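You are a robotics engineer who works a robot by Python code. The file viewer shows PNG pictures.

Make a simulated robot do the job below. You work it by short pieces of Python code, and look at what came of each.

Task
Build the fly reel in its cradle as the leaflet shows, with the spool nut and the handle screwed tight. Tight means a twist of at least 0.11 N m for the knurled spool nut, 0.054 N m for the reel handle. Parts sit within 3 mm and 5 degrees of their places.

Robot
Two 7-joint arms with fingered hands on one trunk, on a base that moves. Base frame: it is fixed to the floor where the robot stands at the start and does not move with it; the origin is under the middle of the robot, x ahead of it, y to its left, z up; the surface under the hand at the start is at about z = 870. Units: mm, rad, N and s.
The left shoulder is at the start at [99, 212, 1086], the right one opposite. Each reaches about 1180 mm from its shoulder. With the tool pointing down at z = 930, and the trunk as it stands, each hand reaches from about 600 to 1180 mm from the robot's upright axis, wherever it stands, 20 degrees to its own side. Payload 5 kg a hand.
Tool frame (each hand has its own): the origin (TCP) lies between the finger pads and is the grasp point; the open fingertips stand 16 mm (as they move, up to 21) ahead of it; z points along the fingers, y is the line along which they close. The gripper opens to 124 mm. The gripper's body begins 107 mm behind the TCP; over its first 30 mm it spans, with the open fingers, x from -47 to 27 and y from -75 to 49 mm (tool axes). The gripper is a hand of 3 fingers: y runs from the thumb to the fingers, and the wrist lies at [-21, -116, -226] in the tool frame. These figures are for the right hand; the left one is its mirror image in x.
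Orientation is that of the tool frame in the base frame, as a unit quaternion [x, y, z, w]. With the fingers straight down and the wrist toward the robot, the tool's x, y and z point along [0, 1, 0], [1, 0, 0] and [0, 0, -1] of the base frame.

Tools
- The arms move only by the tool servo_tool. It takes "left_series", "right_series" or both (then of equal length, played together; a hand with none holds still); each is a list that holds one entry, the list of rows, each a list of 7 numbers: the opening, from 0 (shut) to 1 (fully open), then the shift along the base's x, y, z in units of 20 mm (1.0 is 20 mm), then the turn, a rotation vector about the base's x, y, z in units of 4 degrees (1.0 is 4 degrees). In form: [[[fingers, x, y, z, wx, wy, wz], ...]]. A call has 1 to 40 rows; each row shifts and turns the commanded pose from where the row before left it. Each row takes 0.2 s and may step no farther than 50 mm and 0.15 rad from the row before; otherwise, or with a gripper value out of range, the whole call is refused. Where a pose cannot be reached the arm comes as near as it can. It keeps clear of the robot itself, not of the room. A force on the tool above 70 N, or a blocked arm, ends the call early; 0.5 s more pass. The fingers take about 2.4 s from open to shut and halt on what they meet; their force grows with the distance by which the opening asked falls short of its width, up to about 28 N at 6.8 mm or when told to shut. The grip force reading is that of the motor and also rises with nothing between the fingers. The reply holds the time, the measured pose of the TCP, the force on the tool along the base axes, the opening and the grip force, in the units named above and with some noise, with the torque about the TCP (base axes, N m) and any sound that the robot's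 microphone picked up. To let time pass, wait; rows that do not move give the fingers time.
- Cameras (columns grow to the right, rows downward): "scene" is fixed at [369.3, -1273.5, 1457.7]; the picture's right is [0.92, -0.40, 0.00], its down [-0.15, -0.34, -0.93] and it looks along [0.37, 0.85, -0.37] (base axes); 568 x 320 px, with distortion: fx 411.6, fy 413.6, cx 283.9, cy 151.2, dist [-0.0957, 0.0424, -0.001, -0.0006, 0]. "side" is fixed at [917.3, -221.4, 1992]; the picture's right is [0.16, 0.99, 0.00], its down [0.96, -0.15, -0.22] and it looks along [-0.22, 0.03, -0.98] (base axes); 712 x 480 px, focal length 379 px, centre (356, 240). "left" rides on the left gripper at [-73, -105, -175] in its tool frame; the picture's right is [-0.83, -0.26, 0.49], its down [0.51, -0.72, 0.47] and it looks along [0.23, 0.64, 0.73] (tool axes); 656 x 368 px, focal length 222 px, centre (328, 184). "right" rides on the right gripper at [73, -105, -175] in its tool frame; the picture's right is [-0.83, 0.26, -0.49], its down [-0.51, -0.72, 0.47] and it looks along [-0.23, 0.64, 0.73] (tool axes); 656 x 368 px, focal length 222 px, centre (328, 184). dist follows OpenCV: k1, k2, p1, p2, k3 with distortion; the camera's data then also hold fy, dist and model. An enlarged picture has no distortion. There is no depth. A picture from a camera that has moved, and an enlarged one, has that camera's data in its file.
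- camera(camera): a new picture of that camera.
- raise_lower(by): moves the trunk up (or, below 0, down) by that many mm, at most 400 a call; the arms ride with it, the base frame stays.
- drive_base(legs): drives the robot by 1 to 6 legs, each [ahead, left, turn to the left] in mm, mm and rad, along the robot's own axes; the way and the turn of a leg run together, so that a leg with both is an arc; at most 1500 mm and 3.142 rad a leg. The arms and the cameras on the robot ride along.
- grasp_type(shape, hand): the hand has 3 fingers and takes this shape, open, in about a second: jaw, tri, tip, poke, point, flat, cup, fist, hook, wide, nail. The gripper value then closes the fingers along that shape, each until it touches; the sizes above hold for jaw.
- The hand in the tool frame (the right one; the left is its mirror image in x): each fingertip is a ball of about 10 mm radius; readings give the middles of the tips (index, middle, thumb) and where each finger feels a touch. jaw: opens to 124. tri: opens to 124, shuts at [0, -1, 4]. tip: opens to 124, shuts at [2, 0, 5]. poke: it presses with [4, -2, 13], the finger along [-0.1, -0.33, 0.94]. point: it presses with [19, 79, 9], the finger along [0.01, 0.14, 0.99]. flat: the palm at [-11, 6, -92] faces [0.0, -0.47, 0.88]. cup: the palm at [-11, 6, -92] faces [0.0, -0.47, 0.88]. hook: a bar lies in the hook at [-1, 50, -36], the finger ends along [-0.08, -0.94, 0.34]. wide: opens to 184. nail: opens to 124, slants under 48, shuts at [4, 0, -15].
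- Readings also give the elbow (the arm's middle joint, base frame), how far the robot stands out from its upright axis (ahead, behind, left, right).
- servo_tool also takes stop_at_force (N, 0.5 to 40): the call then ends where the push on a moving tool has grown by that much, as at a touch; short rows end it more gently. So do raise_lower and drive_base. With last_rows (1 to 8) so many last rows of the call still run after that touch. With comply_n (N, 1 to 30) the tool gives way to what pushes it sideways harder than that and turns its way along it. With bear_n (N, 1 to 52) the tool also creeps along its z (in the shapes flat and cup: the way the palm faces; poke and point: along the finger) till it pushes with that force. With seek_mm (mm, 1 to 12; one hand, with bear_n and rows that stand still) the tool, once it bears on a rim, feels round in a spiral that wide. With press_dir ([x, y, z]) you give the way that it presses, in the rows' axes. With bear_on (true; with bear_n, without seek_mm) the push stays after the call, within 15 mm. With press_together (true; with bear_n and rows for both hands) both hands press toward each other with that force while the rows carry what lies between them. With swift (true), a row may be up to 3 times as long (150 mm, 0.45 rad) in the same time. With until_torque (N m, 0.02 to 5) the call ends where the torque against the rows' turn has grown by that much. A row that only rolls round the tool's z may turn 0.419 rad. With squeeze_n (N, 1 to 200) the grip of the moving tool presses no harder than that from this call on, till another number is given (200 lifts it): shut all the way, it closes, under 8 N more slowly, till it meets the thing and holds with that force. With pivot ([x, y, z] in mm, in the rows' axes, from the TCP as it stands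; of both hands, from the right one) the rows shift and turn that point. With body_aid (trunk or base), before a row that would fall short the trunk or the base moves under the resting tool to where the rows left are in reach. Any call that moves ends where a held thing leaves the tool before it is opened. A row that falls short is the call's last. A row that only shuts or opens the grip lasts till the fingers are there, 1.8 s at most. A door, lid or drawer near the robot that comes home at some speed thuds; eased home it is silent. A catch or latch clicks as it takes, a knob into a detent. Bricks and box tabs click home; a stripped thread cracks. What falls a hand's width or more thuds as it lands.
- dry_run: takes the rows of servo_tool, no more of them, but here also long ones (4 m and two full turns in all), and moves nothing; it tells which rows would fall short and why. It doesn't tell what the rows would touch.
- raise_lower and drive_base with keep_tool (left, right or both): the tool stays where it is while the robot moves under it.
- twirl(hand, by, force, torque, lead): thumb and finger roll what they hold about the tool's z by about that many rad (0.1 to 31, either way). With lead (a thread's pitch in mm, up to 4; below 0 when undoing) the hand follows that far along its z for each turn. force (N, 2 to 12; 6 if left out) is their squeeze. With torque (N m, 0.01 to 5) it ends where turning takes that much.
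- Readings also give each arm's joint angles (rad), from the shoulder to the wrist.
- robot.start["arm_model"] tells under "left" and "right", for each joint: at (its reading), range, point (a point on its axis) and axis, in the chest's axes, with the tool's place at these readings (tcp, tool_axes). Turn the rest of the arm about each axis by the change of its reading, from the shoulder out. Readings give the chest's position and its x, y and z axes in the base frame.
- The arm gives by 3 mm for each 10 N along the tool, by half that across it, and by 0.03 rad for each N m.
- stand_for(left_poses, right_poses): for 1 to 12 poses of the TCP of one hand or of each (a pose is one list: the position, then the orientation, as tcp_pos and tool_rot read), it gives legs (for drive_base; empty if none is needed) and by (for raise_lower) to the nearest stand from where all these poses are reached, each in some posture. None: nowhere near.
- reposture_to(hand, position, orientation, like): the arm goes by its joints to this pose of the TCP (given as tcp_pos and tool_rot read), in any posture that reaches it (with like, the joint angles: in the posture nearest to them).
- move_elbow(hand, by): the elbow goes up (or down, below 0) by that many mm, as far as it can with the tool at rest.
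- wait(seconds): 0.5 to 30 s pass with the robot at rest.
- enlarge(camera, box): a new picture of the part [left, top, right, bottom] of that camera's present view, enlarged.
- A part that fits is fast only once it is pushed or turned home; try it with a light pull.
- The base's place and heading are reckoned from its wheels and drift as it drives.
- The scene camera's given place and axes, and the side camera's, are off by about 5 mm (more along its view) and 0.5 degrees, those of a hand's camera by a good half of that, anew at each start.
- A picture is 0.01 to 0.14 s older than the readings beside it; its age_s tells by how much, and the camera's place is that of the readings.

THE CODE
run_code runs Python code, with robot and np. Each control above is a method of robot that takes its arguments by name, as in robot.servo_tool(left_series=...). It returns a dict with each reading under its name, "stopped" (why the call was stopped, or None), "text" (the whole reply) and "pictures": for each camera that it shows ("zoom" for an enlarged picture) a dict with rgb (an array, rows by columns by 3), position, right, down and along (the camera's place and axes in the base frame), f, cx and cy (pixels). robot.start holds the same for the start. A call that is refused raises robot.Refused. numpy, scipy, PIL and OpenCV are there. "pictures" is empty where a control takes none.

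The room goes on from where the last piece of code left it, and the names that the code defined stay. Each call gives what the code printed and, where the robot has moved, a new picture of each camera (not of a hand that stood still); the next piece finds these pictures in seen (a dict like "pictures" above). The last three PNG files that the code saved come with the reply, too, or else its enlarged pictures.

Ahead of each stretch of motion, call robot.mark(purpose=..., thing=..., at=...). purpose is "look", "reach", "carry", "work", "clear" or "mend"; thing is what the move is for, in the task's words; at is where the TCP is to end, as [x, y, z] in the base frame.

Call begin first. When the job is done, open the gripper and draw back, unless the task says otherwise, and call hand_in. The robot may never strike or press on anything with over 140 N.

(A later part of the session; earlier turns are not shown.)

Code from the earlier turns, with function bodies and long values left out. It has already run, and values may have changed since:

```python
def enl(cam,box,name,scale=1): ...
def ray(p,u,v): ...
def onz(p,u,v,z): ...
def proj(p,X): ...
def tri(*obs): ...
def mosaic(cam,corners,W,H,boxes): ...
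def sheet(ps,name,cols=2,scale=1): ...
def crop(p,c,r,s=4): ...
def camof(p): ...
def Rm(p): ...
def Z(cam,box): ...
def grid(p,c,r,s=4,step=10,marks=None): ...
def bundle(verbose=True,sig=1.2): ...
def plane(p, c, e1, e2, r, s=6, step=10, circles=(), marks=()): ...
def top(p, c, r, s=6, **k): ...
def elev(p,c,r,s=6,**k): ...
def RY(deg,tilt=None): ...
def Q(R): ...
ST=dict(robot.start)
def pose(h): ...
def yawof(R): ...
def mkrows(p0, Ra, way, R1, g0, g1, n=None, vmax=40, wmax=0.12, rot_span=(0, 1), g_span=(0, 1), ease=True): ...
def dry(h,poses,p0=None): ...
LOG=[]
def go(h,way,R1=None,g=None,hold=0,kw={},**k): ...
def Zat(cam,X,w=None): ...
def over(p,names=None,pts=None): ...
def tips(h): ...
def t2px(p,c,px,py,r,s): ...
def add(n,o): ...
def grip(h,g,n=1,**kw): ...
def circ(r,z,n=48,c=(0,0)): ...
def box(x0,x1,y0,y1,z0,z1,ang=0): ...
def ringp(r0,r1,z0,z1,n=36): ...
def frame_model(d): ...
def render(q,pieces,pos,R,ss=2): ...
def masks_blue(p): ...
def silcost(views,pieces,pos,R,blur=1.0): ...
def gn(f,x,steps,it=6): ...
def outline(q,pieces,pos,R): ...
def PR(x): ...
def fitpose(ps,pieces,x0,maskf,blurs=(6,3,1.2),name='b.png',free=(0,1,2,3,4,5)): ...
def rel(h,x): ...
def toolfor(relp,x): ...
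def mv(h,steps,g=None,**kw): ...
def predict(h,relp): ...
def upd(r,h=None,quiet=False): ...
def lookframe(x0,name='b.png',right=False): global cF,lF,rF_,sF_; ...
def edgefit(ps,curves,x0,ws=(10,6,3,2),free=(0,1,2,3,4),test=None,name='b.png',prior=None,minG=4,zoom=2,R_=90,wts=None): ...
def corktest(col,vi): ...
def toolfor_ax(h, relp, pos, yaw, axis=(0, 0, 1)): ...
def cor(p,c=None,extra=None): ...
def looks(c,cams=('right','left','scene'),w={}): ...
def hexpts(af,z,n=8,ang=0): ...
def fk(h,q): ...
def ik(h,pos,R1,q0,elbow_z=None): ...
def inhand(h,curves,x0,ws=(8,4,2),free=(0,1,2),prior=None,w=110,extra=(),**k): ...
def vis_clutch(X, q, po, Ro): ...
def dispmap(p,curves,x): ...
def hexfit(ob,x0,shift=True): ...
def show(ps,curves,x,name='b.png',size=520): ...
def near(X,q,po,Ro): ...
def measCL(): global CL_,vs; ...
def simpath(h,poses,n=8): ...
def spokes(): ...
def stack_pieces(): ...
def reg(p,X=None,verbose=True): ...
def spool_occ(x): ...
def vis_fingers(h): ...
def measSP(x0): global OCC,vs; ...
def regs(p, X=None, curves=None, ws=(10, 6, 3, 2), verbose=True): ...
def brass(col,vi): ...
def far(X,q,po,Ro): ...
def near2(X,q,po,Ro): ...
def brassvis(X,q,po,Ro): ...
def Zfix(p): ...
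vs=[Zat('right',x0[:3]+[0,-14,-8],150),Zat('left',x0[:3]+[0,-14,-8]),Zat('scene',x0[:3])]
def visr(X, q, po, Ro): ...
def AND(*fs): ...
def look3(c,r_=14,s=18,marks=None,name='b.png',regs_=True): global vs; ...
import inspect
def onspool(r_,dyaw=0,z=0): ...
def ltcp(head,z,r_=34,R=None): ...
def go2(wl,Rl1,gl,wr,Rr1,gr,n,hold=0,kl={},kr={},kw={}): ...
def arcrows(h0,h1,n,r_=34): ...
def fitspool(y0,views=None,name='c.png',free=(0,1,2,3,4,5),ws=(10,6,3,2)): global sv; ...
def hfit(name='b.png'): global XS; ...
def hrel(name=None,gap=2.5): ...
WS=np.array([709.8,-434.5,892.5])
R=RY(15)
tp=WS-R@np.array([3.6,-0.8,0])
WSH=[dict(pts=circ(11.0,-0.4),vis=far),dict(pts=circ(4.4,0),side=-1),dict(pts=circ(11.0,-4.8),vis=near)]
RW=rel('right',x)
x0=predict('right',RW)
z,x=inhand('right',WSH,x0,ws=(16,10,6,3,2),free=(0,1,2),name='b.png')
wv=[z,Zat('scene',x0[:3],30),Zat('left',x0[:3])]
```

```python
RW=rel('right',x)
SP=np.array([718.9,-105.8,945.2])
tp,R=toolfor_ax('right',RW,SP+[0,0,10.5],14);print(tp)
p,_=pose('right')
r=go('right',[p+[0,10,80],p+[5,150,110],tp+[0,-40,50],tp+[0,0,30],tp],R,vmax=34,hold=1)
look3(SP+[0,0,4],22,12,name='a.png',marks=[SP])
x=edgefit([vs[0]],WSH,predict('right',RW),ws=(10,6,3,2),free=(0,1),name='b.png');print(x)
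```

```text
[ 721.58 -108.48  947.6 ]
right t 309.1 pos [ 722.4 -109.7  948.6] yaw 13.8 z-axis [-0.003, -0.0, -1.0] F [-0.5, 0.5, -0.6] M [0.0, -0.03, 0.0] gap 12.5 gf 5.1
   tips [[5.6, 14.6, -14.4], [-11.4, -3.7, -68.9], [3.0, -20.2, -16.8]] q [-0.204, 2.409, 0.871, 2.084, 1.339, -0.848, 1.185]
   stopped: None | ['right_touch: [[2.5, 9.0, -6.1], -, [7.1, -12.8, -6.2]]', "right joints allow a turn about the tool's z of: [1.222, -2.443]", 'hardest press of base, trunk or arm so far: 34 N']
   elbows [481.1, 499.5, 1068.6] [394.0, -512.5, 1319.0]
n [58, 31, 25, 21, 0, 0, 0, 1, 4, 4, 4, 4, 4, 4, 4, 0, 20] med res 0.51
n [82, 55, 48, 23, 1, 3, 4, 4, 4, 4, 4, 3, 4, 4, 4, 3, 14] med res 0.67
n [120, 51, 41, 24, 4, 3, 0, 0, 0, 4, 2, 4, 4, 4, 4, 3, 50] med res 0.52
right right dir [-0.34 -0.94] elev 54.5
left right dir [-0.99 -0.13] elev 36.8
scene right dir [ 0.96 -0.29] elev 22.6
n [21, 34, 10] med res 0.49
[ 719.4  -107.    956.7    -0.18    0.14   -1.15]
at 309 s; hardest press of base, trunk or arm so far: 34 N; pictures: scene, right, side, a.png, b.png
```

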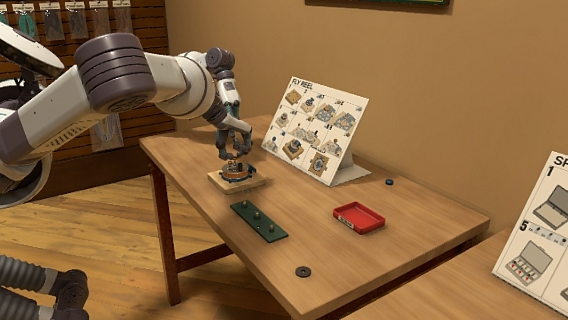

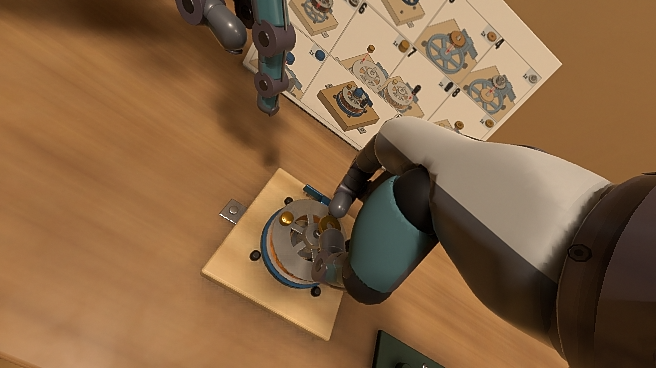

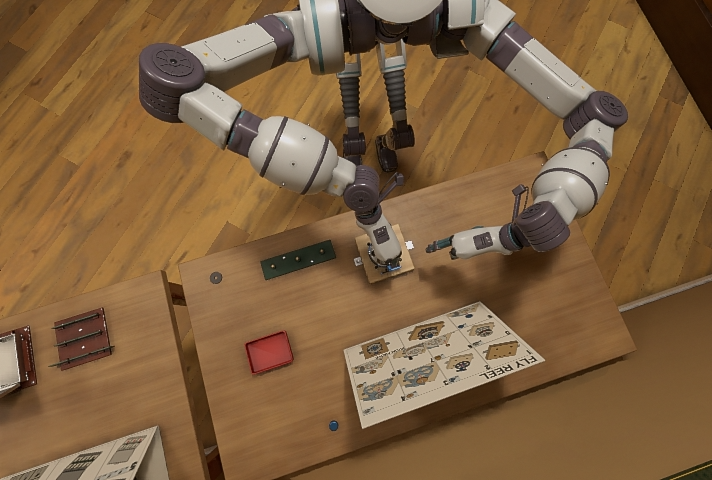

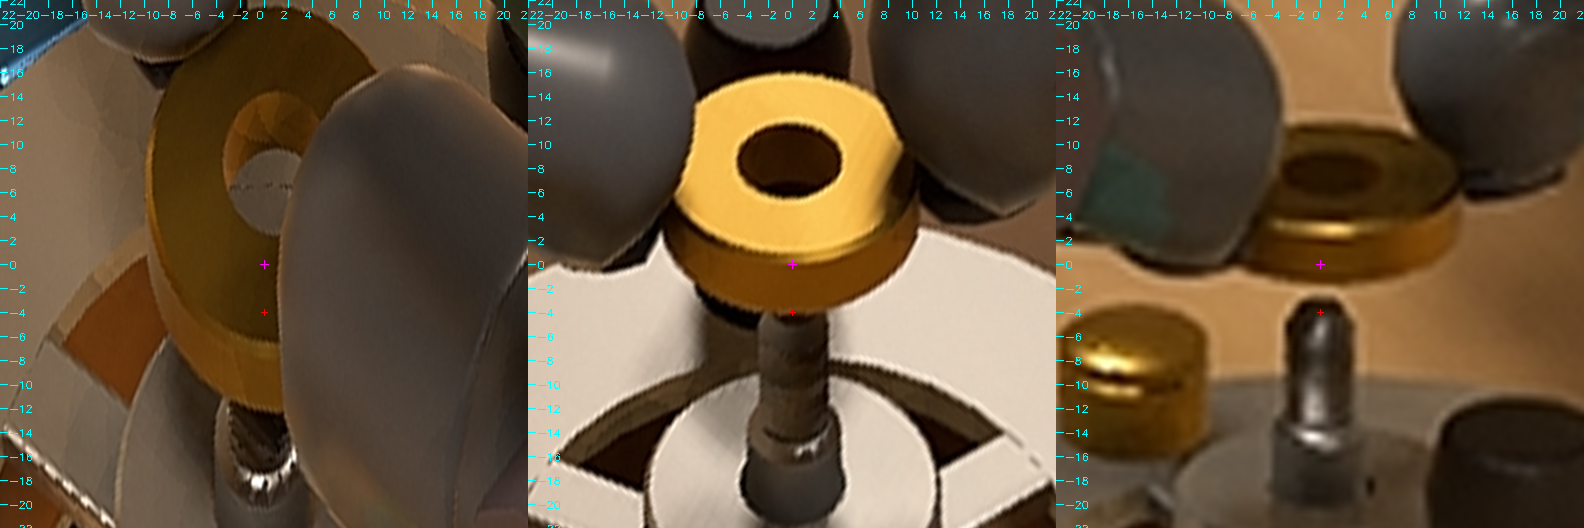

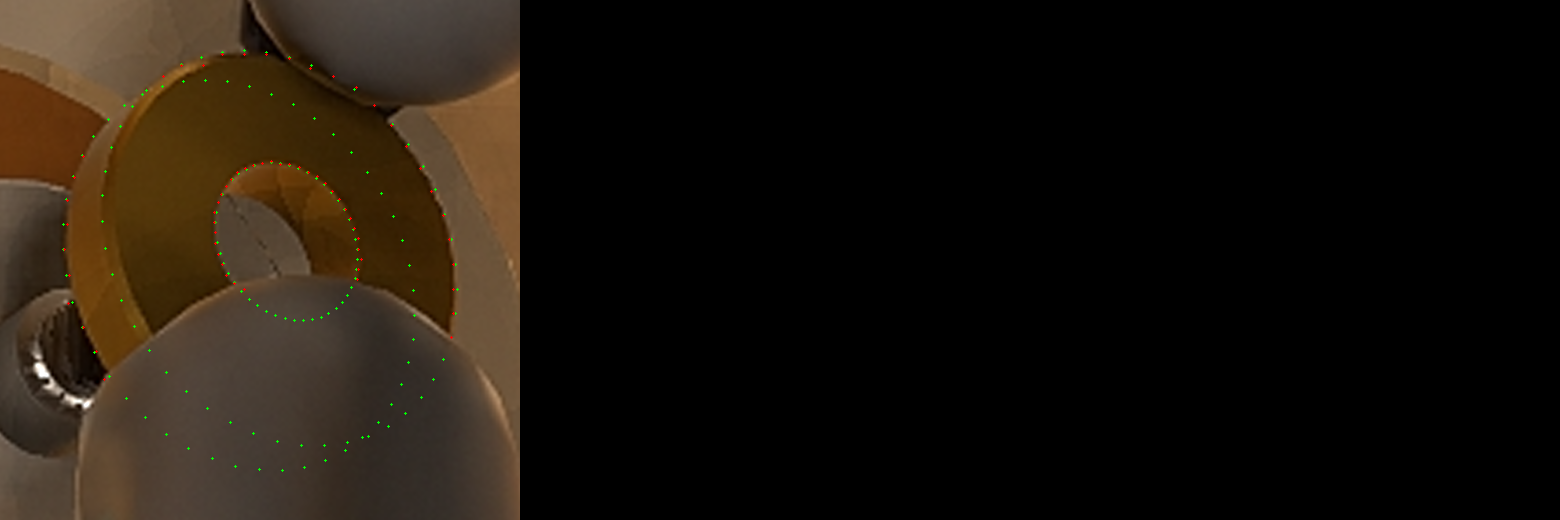

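```python
r=mv('right',[[-0.3,0.7,-2.5],[-0.1,0.4,-2.5],[0,0,-2],[0,0,-2],[0,0,-2.5],[0,0,-2.5],[0,0,0]],stop_at_force=2.0)
look3(SP+[0,0,-4],18,14,name='a.png',marks=[SP])
```

```text
right t 310.7 pos [ 722.1 -108.3  935.1] yaw 14.0 z-axis [-0.001, -0.002, -1.0] F [0.2, 0.6, 0.2] M [-0.02, 0.02, -0.03] gap 12.5 gf 5.3
   tips [[5.6, 14.6, -14.4], [-11.4, -3.7, -68.9], [3.0, -20.2, -16.8]] q [-0.222, 2.414, 0.864, 2.091, 1.302, -0.838, 1.216]
   stopped: None | ['right_touch: [[3.0, 9.0, -6.4], -, [7.8, -13.0, -7.5]]', "right joints allow a turn about the tool's z of: [1.222, -2.443]", 'hardest press of base, trunk or arm so far: 34 N']
   elbows [481.1, 499.5, 1068.6] [395.6, -511.2, 1314.7]
n [44, 28, 23, 4, 0, 0, 0, 1, 4, 4, 4, 4, 4, 4, 0, 0, 21] med res 0.53
n [69, 46, 41, 19, 2, 1, 4, 4, 4, 4, 4, 4, 4, 4, 4, 4, 18] med res 0.97
n [114, 49, 43, 24, 3, 3, 0, 0, 0, 2, 3, 4, 4, 4, 4, 4, 50] med res 0.50
right right dir [-0.35 -0.94] elev 53.3
left right dir [-0.99 -0.14] elev 37.8
scene right dir [ 0.96 -0.29] elev 22.9
at 311 s; hardest press of base, trunk or arm so far: 34 N; pictures: scene, right, side, a.png
```

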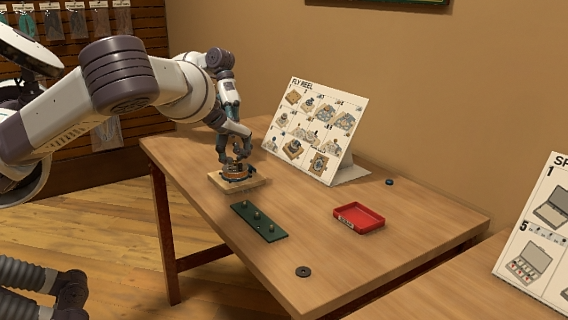

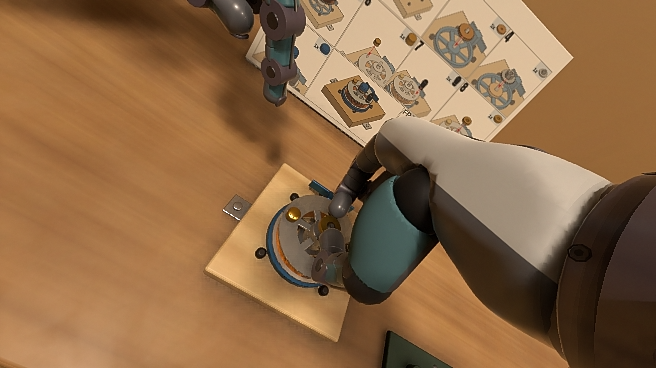

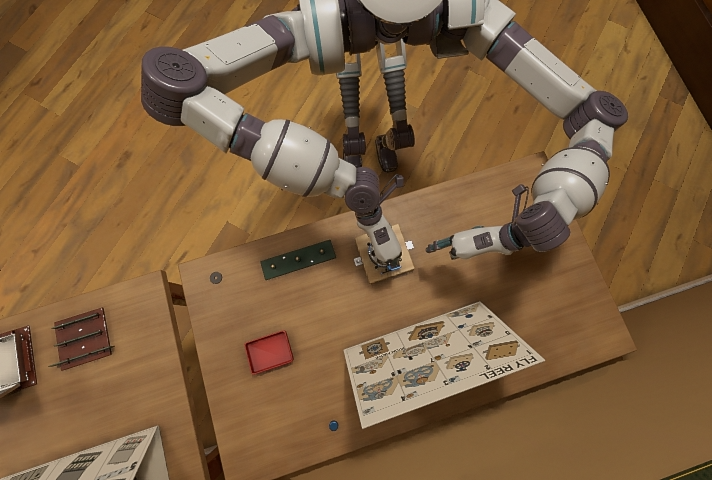

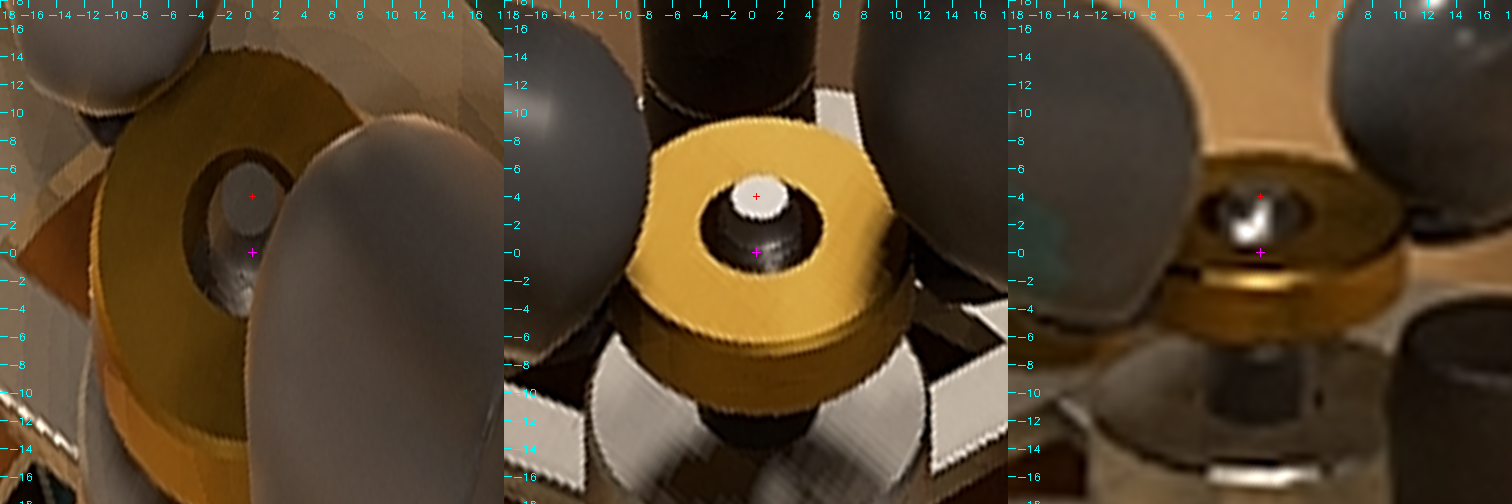

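```python
r=mv('right',[[0,-0.05,-1.2]]*3+[[0,0,-1.0]]*7,stop_at_force=2.0)
look3(SP+[0,0,-10],18,14,name='a.png',marks=[SP])
```

```text
right t 313.1 pos [ 722.  -109.3  927.2] yaw 13.8 z-axis [-0.001, -0.002, -1.0] F [0.2, -0.7, 0.5] M [-0.01, 0.02, 0.0] gap 12.8 gf 4.9
   tips [[5.6, 14.6, -14.4], [-11.4, -3.7, -68.9], [3.0, -20.2, -16.8]] q [-0.232, 2.414, 0.857, 2.094, 1.281, -0.833, 1.23]
   stopped: stopped in row 9 (right hand): the force on the tool changed by as much as was asked; the commanded pose now lies on the row's line, as far along as the tool got | ['right_touch: [[2.9, 7.6, -5.9], -, [5.7, -13.4, -6.4]]', "right joints allow a turn about the tool's z of: [1.222, -2.443]", 'hardest press of base, trunk or arm so far: 34 N', "stopped in row 9 (right hand): the force on the tool changed by as much as was asked; the commanded pose now lies on the row's line, as far along as the tool got"]
   elbows [481.1, 499.5, 1068.6] [396.4, -510.8, 1315.0]
n [40, 26, 24, 8, 0, 0, 0, 3, 4, 4, 4, 4, 4, 4, 0, 0, 21] med res 0.82
n [80, 42, 33, 24, 4, 3, 0, 0, 4, 4, 3, 2, 4, 4, 4, 2, 20] med res 1.10
n [93, 42, 27, 24, 4, 3, 0, 0, 0, 4, 1, 1, 4, 4, 4, 4, 50] med res 0.71
right right dir [-0.35 -0.94] elev 52.8
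left right dir [-0.99 -0.14] elev 38.5
scene right dir [ 0.96 -0.29] elev 23.2
at 313 s; hardest press of base, trunk or arm so far: 34 N; pictures: scene, right, side, a.png
```

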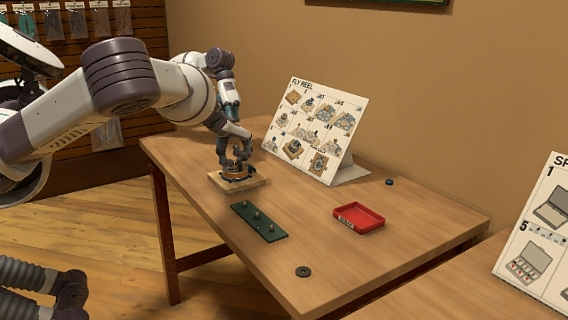

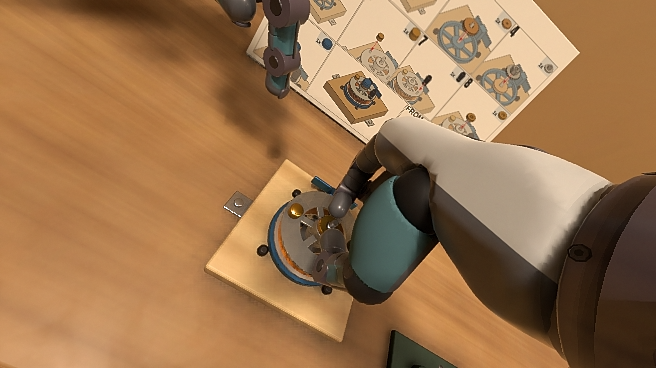

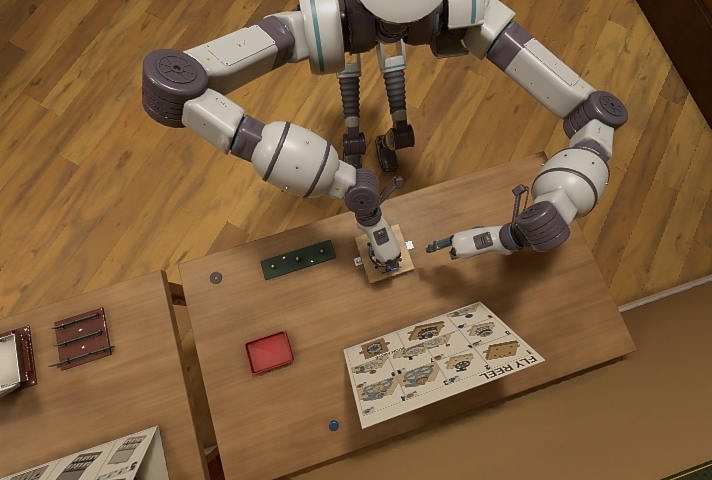

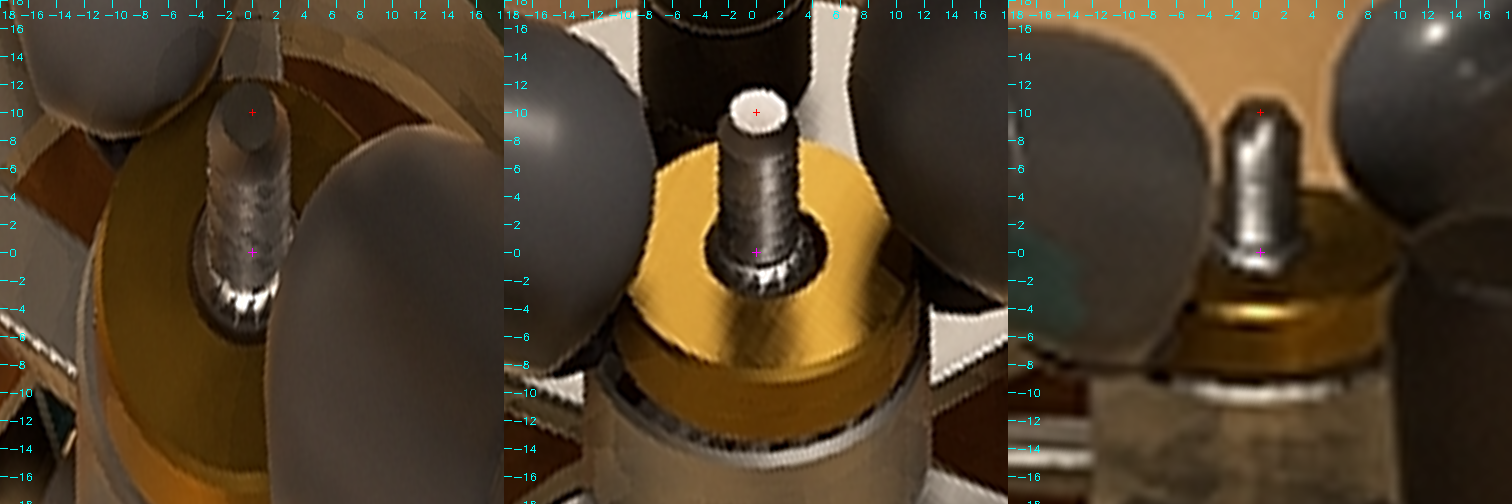

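```python
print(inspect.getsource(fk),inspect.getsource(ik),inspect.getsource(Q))
N0=np.array([1168.4,-320.8,882])
for yw in (25,40):
    for yw2 in (15,35):
        r_=robot.stand_for(right_poses=[[1168,-324,868]+list(Q(RY(yw))),[1168,-324,940]+list(Q(RY(yw))),[720,-109,940]+list(Q(RY(yw2)))])
        print(yw,yw2,r_['text'])
s_=robot.camera(camera='side')['pictures']['side'];s_['cam']='side'
print('feet',onz(cor(s_),352,175,30),onz(cor(s_),388,172,30))
nv=[Zat('scene',N0,30),Zat('side',N0,40),Zat('side',[1100,-260,880],170),Zat('scene',[1100,-260,900],120)]
sheet(nv,'a.png')
```

```text
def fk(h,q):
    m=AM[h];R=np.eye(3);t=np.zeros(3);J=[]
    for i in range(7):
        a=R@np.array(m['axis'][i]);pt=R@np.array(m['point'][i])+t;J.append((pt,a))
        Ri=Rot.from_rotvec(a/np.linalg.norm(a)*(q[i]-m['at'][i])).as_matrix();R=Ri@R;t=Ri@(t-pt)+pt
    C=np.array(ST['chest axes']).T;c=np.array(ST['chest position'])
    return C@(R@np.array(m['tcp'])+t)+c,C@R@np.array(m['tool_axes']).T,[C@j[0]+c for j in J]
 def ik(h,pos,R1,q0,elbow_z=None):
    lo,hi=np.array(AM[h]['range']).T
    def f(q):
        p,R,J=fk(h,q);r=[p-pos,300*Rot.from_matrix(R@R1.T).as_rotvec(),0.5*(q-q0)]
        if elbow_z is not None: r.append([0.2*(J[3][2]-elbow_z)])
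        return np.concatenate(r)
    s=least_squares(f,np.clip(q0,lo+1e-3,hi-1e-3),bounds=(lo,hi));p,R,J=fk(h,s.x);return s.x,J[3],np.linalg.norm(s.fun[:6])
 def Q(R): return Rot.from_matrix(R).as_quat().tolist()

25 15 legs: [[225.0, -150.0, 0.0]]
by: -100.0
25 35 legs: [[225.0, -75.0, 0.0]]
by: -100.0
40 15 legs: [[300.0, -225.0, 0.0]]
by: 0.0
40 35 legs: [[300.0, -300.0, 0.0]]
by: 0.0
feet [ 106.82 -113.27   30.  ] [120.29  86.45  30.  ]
at 313 s; hardest press of base, trunk or arm so far: 34 N; pictures: scene, side, a.png
```

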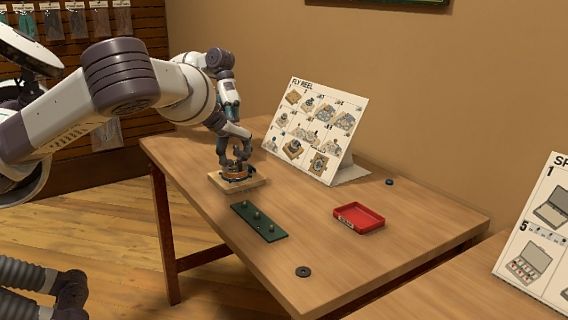

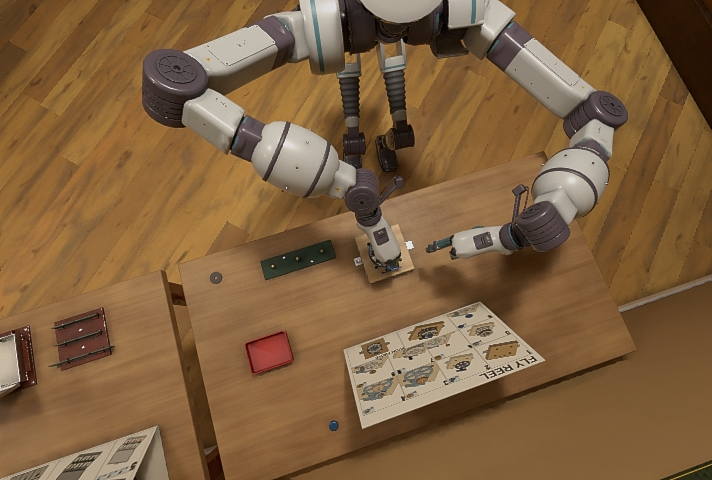

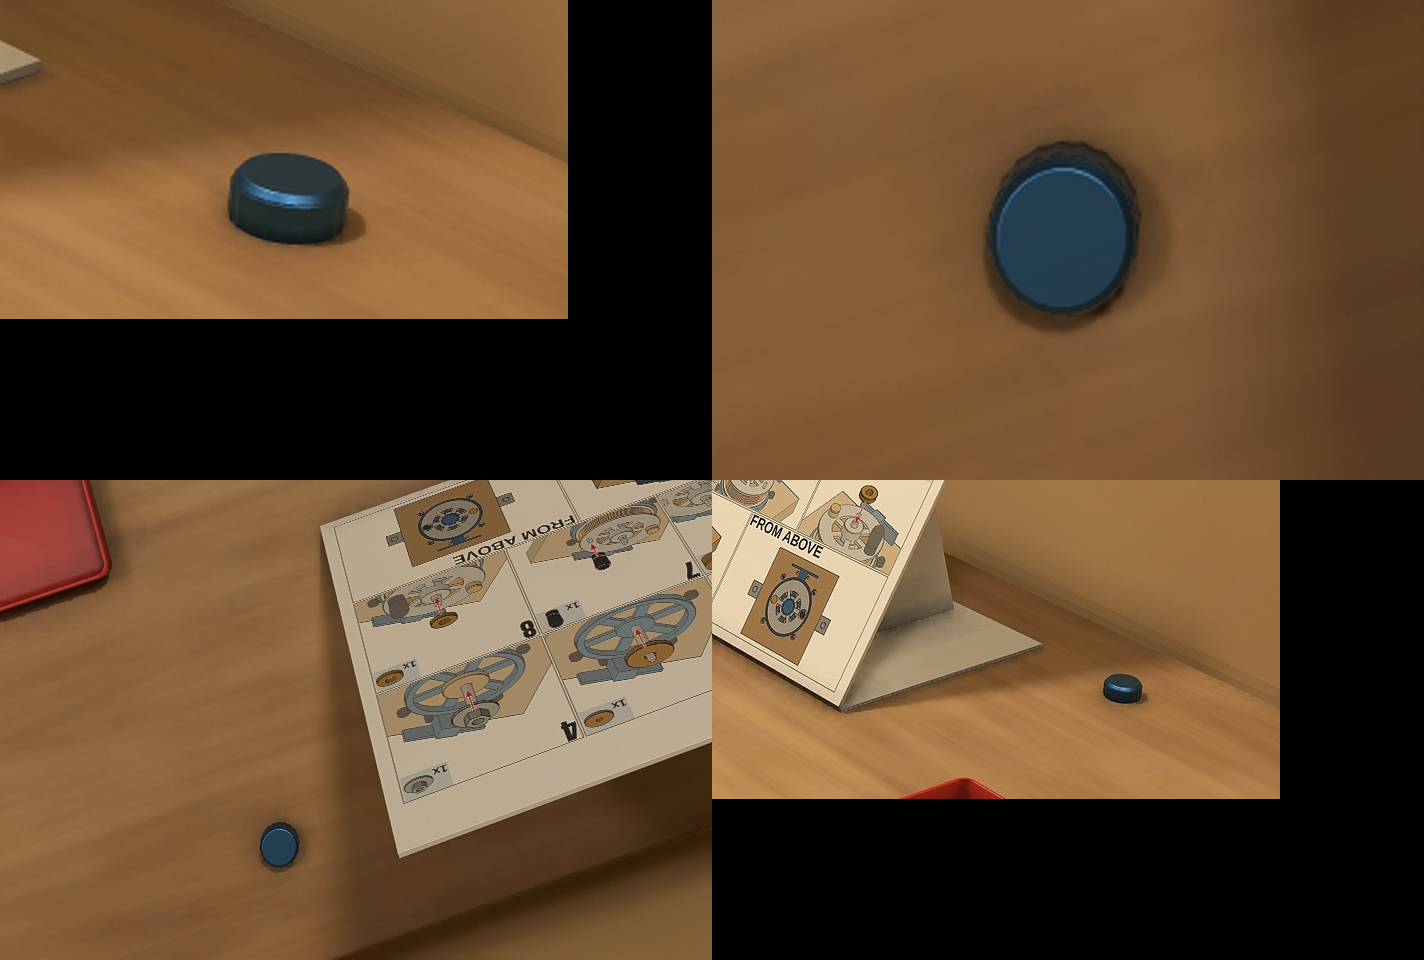

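```python
print('wall foot',[onz(cor(nv[3]),u,v,870.5).round() for u,v in ((240,75),(560,228))],'stand corner',onz(cor(nv[3]),328,166,873).round())
sheet([top(nv[1],[1168.4,-320.8,881.5],20,14,step=2,circles=[11,13]),elev(nv[0],[1168.4,-320.8,876],20,14,step=2)],'a.png')
for dx in (160,200,240):
    print('dx',dx)
    d=np.array([dx,0,0])
    simpath('right',[([722,-109,975],RY(14)),([735,-400,985],RY(25)),(np.array([1168,-324,950])-d,RY(30)),(np.array([1168,-324,868])-d,RY(30))])
    simpath('left',[(pose('left')[0]-d,pose('left')[1])])
    print(dry('right',[([722,-109,975],RY(14)),([735,-400,985],RY(25)),(np.array([1168,-324,950])-d,RY(30)),(np.array([1168,-324,868])-d,RY(30))]))
    print(dry('left',[(pose('left')[0]-d,pose('left')[1])]))
```

```text
wall foot [array([1202.,  -56.,  870.]), array([1247., -382.,  870.])] stand corner [1160. -238.  873.]
dx 160
[ 722 -109  975] q [-0.17  2.41  0.89  2.07  1.4  -0.86  1.14] elbow [ 382. -512. 1331.] err 0.0
[ 735 -400  985] q [-0.11  1.9   0.84  1.85  1.76 -0.92  0.1 ] elbow [ 238. -656. 1203.] err 0.0
[1008 -324  950] q [-0.62  2.49  1.09  0.98  2.15 -0.87 -0.36] elbow [ 482. -476. 1198.] err 0.0
[1008 -324  868] q [-0.71  2.48  1.08  1.    2.14 -0.77 -0.37] elbow [ 488. -481. 1162.] err 0.0
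[601.  88. 989.] q [ 2.08  0.92 -1.13  2.08  1.88 -1.29 -0.32] elbow [ 414.  572. 1065.] err 0.0
every row is in reach
right fingertips at the last pose, as now bent (base frame): [[1019.0, -312.0, 882.0], [1011.0, -336.0, 936.0], [989.0, -331.0, 885.0]]
every row is in reach
left fingertips at the last pose, as now bent (base frame): [[589.0, 8.0, 990.0], [615.0, 97.0, 1058.0], [582.0, 48.0, 1023.0]]
dx 200
[ 722 -109  975] q [-0.17  2.41  0.89  2.07  1.4  -0.86  1.14] elbow [ 382. -512. 1331.] err 0.0
[ 735 -400  985] q [-0.11  1.9   0.84  1.85  1.76 -0.92  0.1 ] elbow [ 238. -656. 1203.] err 0.0
[ 968 -324  950] q [-0.55  2.4   1.04  1.17  2.1  -0.83 -0.26] elbow [ 451. -511. 1213.] err 0.0
[ 968 -324  868] q [-0.64  2.4   1.02  1.19  2.08 -0.72 -0.27] elbow [ 459. -514. 1180.] err 0.0
[561.  88. 989.] q [ 2.09  0.96 -1.12  2.18  1.89 -1.27 -0.26] elbow [ 398.  585. 1067.] err 0.0
every row is in reach
right fingertips at the last pose, as now bent (base frame): [[979.0, -312.0, 882.0], [971.0, -336.0, 936.0], [949.0, -331.0, 885.0]]
every row is in reach
left fingertips at the last pose, as now bent (base frame): [[549.0, 8.0, 990.0], [575.0, 97.0, 1058.0], [542.0, 48.0, 1023.0]]
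dx 240
[ 722 -109  975] q [-0.17  2.41  0.89  2.07  1.4  -0.86  1.14] elbow [ 382. -512. 1331.] err 0.0
[ 735 -400  985] q [-0.11  1.9   0.84  1.85  1.76 -0.92  0.1 ] elbow [ 238. -656. 1203.] err 0.0
[ 928 -324  950] q [-0.48  2.33  0.99  1.33  2.04 -0.79 -0.18] elbow [ 420. -539. 1224.] err 0.0
[ 928 -324  868] q [-0.57  2.32  0.97  1.35  2.   -0.68 -0.17] elbow [ 430. -541. 1193.] err 0.0
[521.  88. 989.] q [ 2.09  1.   -1.11  2.28  1.89 -1.25 -0.2 ] elbow [ 383.  597. 1070.] err 0.0
every row is in reach
right fingertips at the last pose, as now bent (base frame): [[939.0, -312.0, 882.0], [931.0, -336.0, 936.0], [909.0, -331.0, 885.0]]
every row is in reach
left fingertips at the last pose, as now bent (base frame): [[509.0, 8.0, 990.0], [535.0, 97.0, 1058.0], [502.0, 48.0, 1023.0]]
at 313 s; hardest press of base, trunk or arm so far: 34 N; pictures: scene, side, a.png
```

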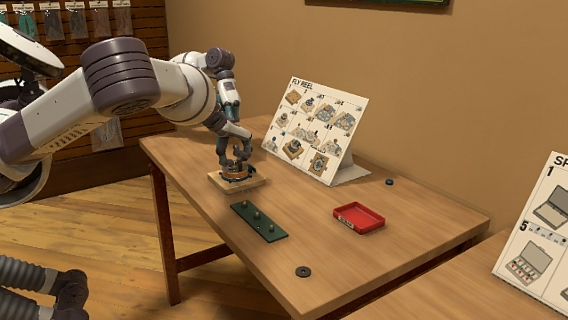

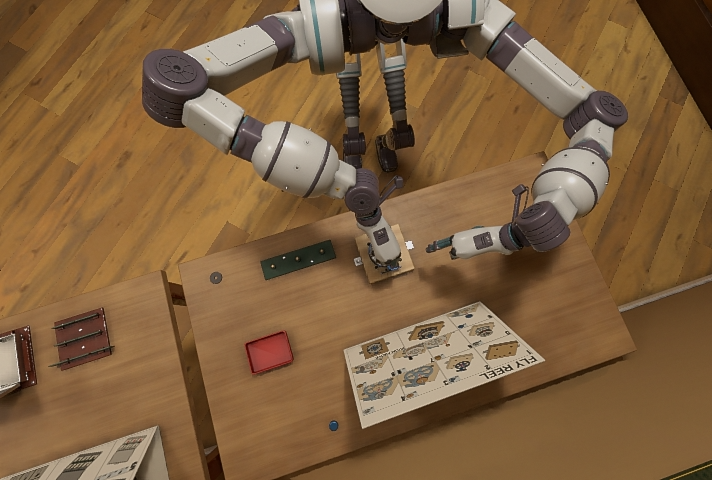

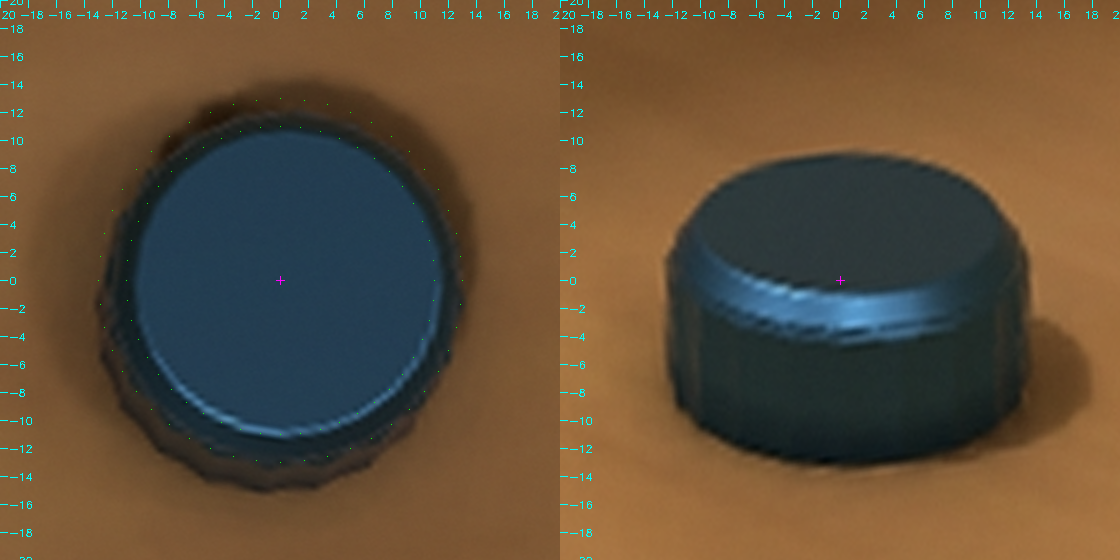

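```python
w=Z('side',[600,250,712,326]);lf=robot.camera(camera='left')['pictures']['left'];lf['cam']='left'
p,R=pose('right')
sc_=Zat('scene',p+[0,0,120],260)
sheet([plane(sc_,p+[0,0,110],R[:,1],[0,0,1],150,2.4,step=20),plane(lf,p+[0,0,110],R[:,1],[0,0,1],150,2.4,step=20)],'a.png')
sheet([w,Z('side',[130,380,280,480])],'b.png')
```

```text
at 313 s; hardest press of base, trunk or arm so far: 34 N; pictures: a.png, b.png
```

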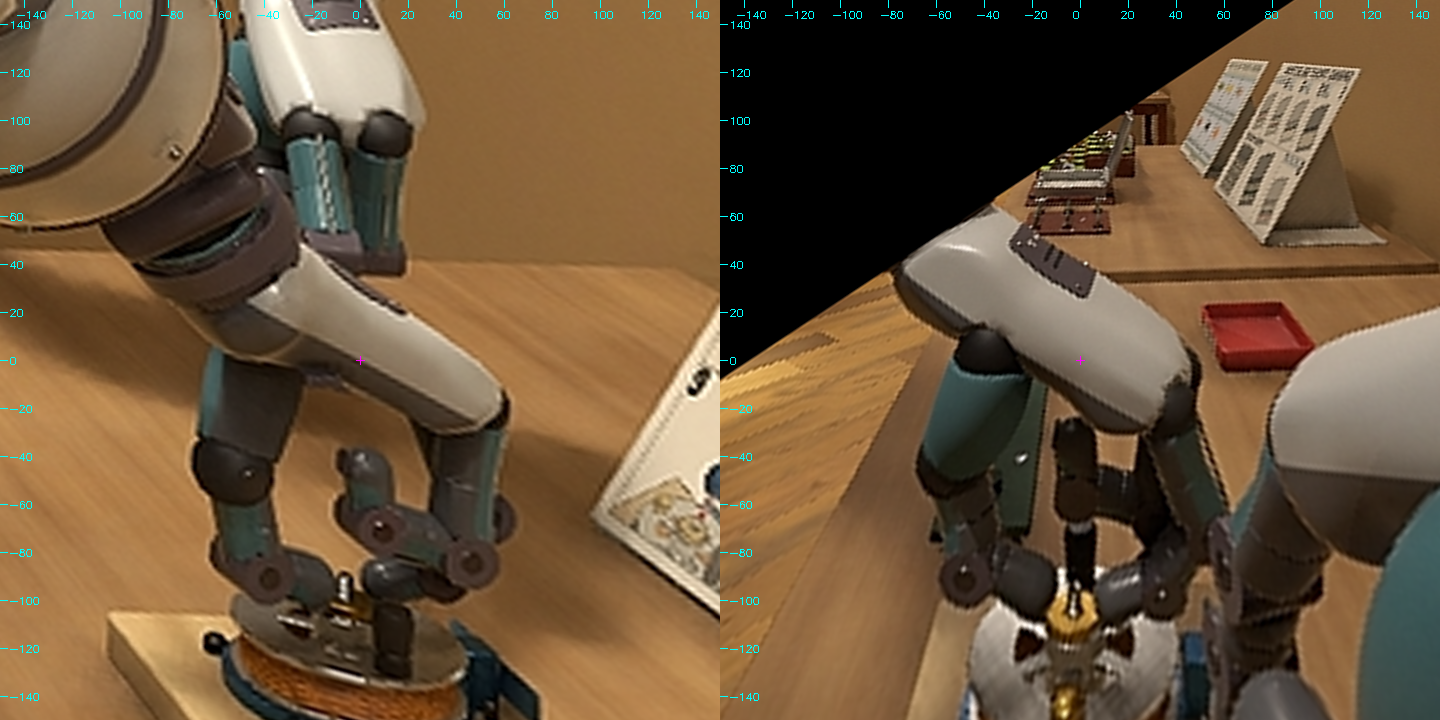

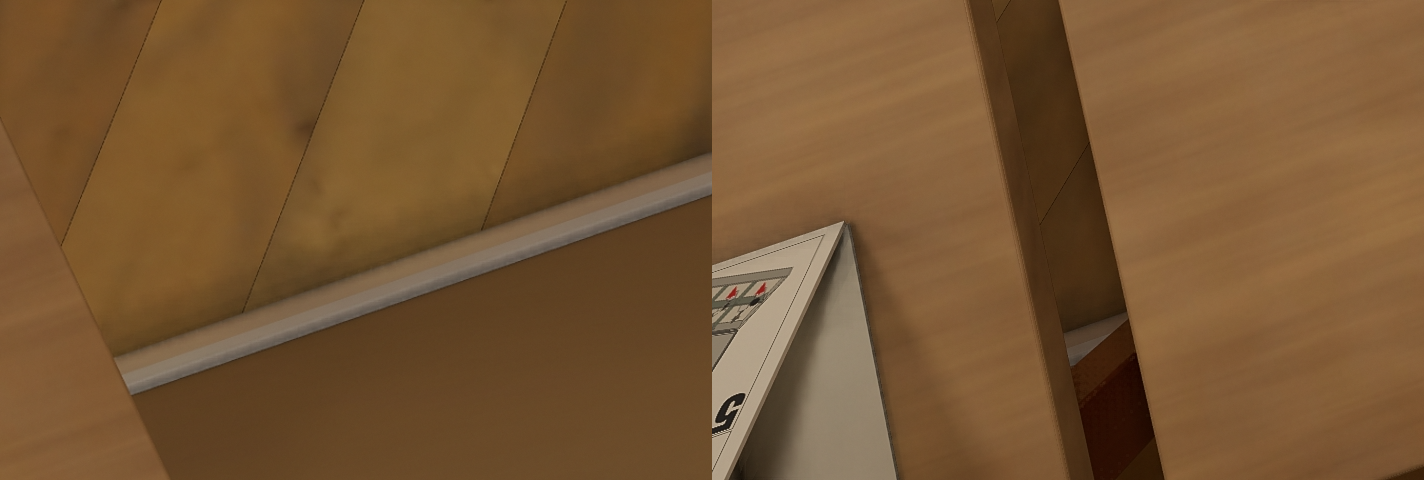

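```python
n_=np.array([np.cos(np.radians(8.9)),np.sin(np.radians(8.9)),0])
for u,v in ((116,357),(710,152)):
    a=onz(cor(w),u,v,0);print(a.round(),'dist from nut',(a-N0)@n_)
for u,v in ((133,395),(710,194)):
    a=onz(cor(w),u,v,90);print(a.round(),'dist from nut',(a-N0)@n_)
for dx in (200,240):
  for yw in (50,65):
    print('dx',dx,'yaw',yw)
    d=np.array([dx,0,0])
    simpath('right',[([722,-109,975],RY(14)),([760,-380,985],RY(40)),(np.array([1168,-324,950])-d,RY(yw)),(np.array([1168,-324,868])-d,RY(yw))])
    print(dry('right',[([722,-109,975],RY(14)),([760,-380,985],RY(40)),(np.array([1168,-324,950])-d,RY(yw)),(np.array([1168,-324,868])-d,RY(yw))])[:100])
print([ (l['clock'],l['right_finger_gap'],l['right_fingertips'][0],l['right_fingertips'][2],l['right_tcp_pos'][2]) for l in LOG if l.get('right_shape')=='nail' and 26<l.get('right_finger_gap',99)<60])
```

```text
[1029. 1138.    0.] dist from nut 87.92781202275813
[ 943. 1682.   -0.] dist from nut 87.67330544907779
[1054. 1081.   90.] dist from nut 104.10275768025004
[ 974. 1584.   90.] dist from nut 103.12740977310025
dx 200 yaw 50
[ 722 -109  975] q [-0.17  2.41  0.89  2.07  1.4  -0.86  1.14] elbow [ 382. -512. 1331.] err 0.0
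[ 760 -380  985] q [-0.26  1.97  0.96  1.73  1.98 -0.94 -0.28] elbow [ 276. -642. 1204.] err 0.0
[ 968 -324  950] q [-0.64  2.44  1.17  0.99  2.31 -1.02 -0.77] elbow [ 472. -495. 1186.] err 0.0
[ 968 -324  868] q [-0.74  2.43  1.16  1.01  2.31 -0.93 -0.81] elbow [ 477. -500. 1149.] err 0.0
every row is in reach
right fingertips at the last pose, as now bent (base frame): [[974.0, -309.0, 
dx 200 yaw 65
[ 722 -109  975] q [-0.17  2.41  0.89  2.07  1.4  -0.86  1.14] elbow [ 382. -512. 1331.] err 0.0
[ 760 -380  985] q [-0.26  1.97  0.96  1.73  1.98 -0.94 -0.28] elbow [ 276. -642. 1204.] err 0.0
[ 968 -324  950] q [-0.71  2.51  1.23  0.81  2.41 -1.23 -1.1 ] elbow [ 496. -466. 1170.] err 0.0
[ 968 -324  868] q [-0.8   2.5   1.23  0.84  2.41 -1.14 -1.14] elbow [ 498. -473. 1132.] err 0.0
every row is in reach
right fingertips at the last pose, as now bent (base frame): [[970.0, -308.0, 
dx 240 yaw 50
[ 722 -109  975] q [-0.17  2.41  0.89  2.07  1.4  -0.86  1.14] elbow [ 382. -512. 1331.] err 0.0
[ 760 -380  985] q [-0.26  1.97  0.96  1.73  1.98 -0.94 -0.28] elbow [ 276. -642. 1204.] err 0.0
[ 928 -324  950] q [-0.59  2.35  1.13  1.17  2.27 -0.97 -0.7 ] elbow [ 440. -530. 1196.] err 0.0
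[ 928 -324  868] q [-0.68  2.34  1.12  1.2   2.26 -0.87 -0.73] elbow [ 446. -534. 1162.] err 0.0
every row is in reach
right fingertips at the last pose, as now bent (base frame): [[934.0, -309.0, 
dx 240 yaw 65
[ 722 -109  975] q [-0.17  2.41  0.89  2.07  1.4  -0.86  1.14] elbow [ 382. -512. 1331.] err 0.0
[ 760 -380  985] q [-0.26  1.97  0.96  1.73  1.98 -0.94 -0.28] elbow [ 276. -642. 1204.] err 0.0
[ 928 -324  950] q [-0.65  2.4   1.2   1.03  2.38 -1.15 -1.02] elbow [ 461. -511. 1181.] err 0.0
[ 928 -324  868] q [-0.75  2.39  1.19  1.05  2.38 -1.06 -1.07] elbow [ 465. -515. 1145.] err 0.0
every row is in reach
right fingertips at the last pose, as now bent (base frame): [[930.0, -308.0, 
[(57.6, 45.5, [3.3, 33.0, -14.5], [3.2, -33.4, -17.2], 924.5), (59.2, 45.4, [3.3, 33.0, -14.5], [3.2, -33.4, -17.2], 879.7), (60.1, 45.4, [3.3, 33.0, -14.5], [3.2, -33.4, -17.2], 875.1), (61.3, 46.2, [2.9, 32.6, -15.2], [3.2, -33.4, -17.2], 873.5), (63.3, 28.2, [4.2, 22.8, -15.4], [3.2, -25.6, -16.5], 873.3), (64.6, 27.8, [4.4, 23.4, -13.6], [3.2, -25.6, -16.5], 896.2), (67.9, 28.0, [4.4, 23.4, -13.6], [3.2, -25.6, -16.5], 947.4), (69.5, 28.0, [4.4, 23.4, -13.6], [3.2, -25.6, -16.5], 935.1), (70.7, 28.0, [4.4, 23.4, -13.6], [2.9, -26.1, -15.7], 931.8), (74.5, 28.0, [4.4, 23.4, -13.6], [3.2, -24.6, -16.8], 893.1), (77.0, 43.5, [3.2, 32.1, -13.8], [2.0, -33.0, -15.9], 960.9), (80.0, 43.7, [3.2, 32.1, -13.8], [2.0, -33.0, -15.9], 907.6), (82.2, 43.7, [3.2, 32.1, -13.8], [2.0, -33.0, -15.9], 908.5), (83.6, 43.7, [3.2, 32.1, -13.8], [2.0, -33.0, -15.9], 875.1), (84.7, 36.7, [4.3, 28.8, -13.3], [2.7, -30.5, -15.8], 876.5), (86.1, 27.7, [3.8, 22.7, -13.6], [3.4, -25.4, -16.3], 877.6), (87.6, 27.2, [3.8, 22.7, -13.6], [3.4, -25.0, -16.7], 906.7), (90.9, 26.7, [4.4, 24.1, -14.5], [2.8, -26.7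, -15.5], 946.0), (92.5, 26.7, [4.4, 24.1, -14.5], [2.8, -26.7, -15.5], 933.3), (96.0, 26.8, [4.4, 24.1, -14.5], [2.8, -26.7, -15.5], 899.4), (100.7, 26.1, [5.2, 22.3, -15.2], [3.0, -24.0, -17.9], 999.4), (147.9, 37.7, [3.3, 28.0, -15.5], [3.5, -29.0, -16.9], 938.6), (302.2, 33.4, [4.1, 25.6, -14.4], [3.6, -28.5, -15.9], 884.5)]
at 313 s; hardest press of base, trunk or arm so far: 34 N; pictures: scene, side
```

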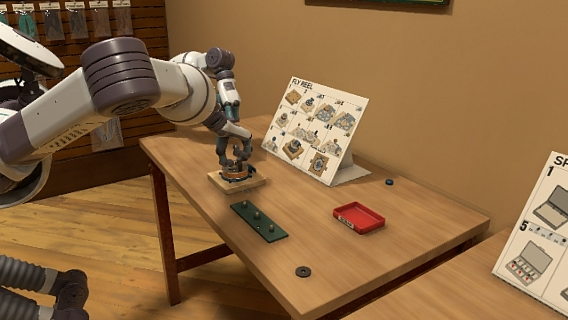

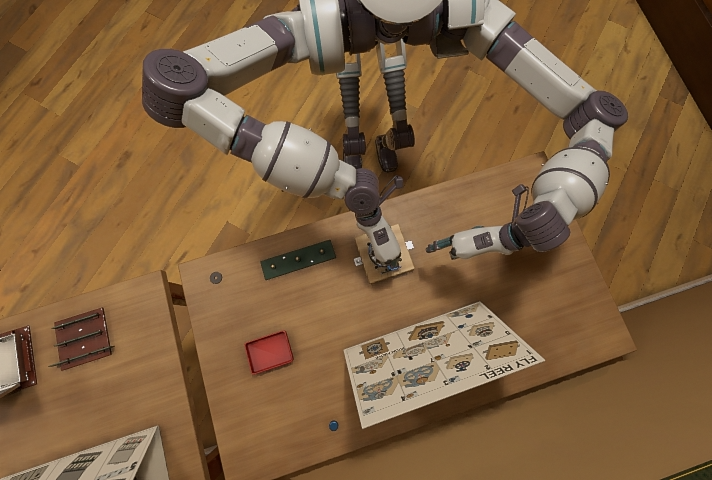

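```python
p,_=pose('right')
robot.mark(purpose='clear',thing='brass washer',at=(p+[0,0,50]).tolist())
r=grip('right',0.26,1)
robot.mark(purpose='reach',thing='spool nut',at=[1171,-324,868])
r=go('right',[p+[0,0,70],p+[0,-10,95],[735,-250,1010],[775,-385,975]],RY(45),g=0.31,rot_span=(0.2,1))
sc0=Zat('scene',SP,60)
r=upd(robot.drive_base(legs=[[220,0,0]],keep_tool='left'));print(ST['robot x, y, heading'])
sc1=Zat('left',SP,130)
sheet([sc0,sc1],'a.png')
```

```text
right t 314.2 pos [ 722.  -109.3  927. ] yaw 14.0 z-axis [-0.001, -0.002, -1.0] F [0.8, 0.1, -0.3] M [0.01, -0.02, 0.01] gap 32.2 gf 0.1
   tips [[4.4, 26.0, -14.2], [-12.9, -4.9, -58.6], [2.1, -26.8, -16.1]] q [-0.232, 2.414, 0.857, 2.094, 1.281, -0.833, 1.23]
   stopped: None | ['left_mean force: [-0.04, -0.07, 0.05]', 'right_mean force: [-0.17, -0.23, 0.13]', "right joints allow a turn about the tool's z of: [1.222, -2.443]", 'hardest press of base, trunk or arm so far: 34 N']
   elbows [481.1, 499.5, 1068.6] [396.4, -510.8, 1315.0]
right t 317.0 pos [ 774.9 -384.5  975.2] yaw 45.2 z-axis [0.001, 0.002, -1.0] F [0.4, -0.3, 0.1] M [0.03, 0.07, -0.01] gap 37.6 gf 0.1
   tips [[4.5, 28.8, -14.9], [-13.3, -5.4, -57.3], [3.7, -29.5, -16.2]] q [-0.33, 1.991, 1.012, 1.653, 2.066, -0.958, -0.44]
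   stopped: None | ["right joints allow a turn about the tool's z of: [3.316, -2.443]", 'hardest press of base, trunk or arm so far: 34 N']
   elbows [482.3, 499.8, 1063.8] [294.8, -636.1, 1196.5]
left t 321.9 pos [765.6  85.4 988.3] yaw -85.4 z-axis [0.0, -0.004, -1.0] F [0.1, -0.2, 0.1] M [0.02, -0.01, 0.01] gap 119.1 gf 0.0
   tips [[-19.5, 76.5, 0.4], [14.6, -8.6, -69.0], [-23.0, 36.8, -33.3]] q [2.077, 0.976, -1.11, 2.224, 1.885, -1.264, -0.23]
right t 321.9 pos [ 997.7 -386.4  975.1] yaw 45.0 z-axis [0.002, -0.001, -1.0] F [0.6, 1.2, -1.4] M [0.01, 0.02, -0.01] gap 37.6 gf 0.1
   tips [[4.5, 28.8, -14.9], [-13.3, -5.4, -57.3], [3.7, -29.5, -16.2]] q [-0.367, 1.984, 1.054, 1.653, 2.044, -0.97, -0.428]
   stopped: None | ['hardest press of base, trunk or arm so far: 34 N']
   elbows [613.9, 589.2, 1067.3] [513.8, -636.4, 1193.5]
[224.5, -1.7, -0.004]
at 322 s; hardest press of base, trunk or arm so far: 34 N; pictures: scene, right, left, side, a.png
```

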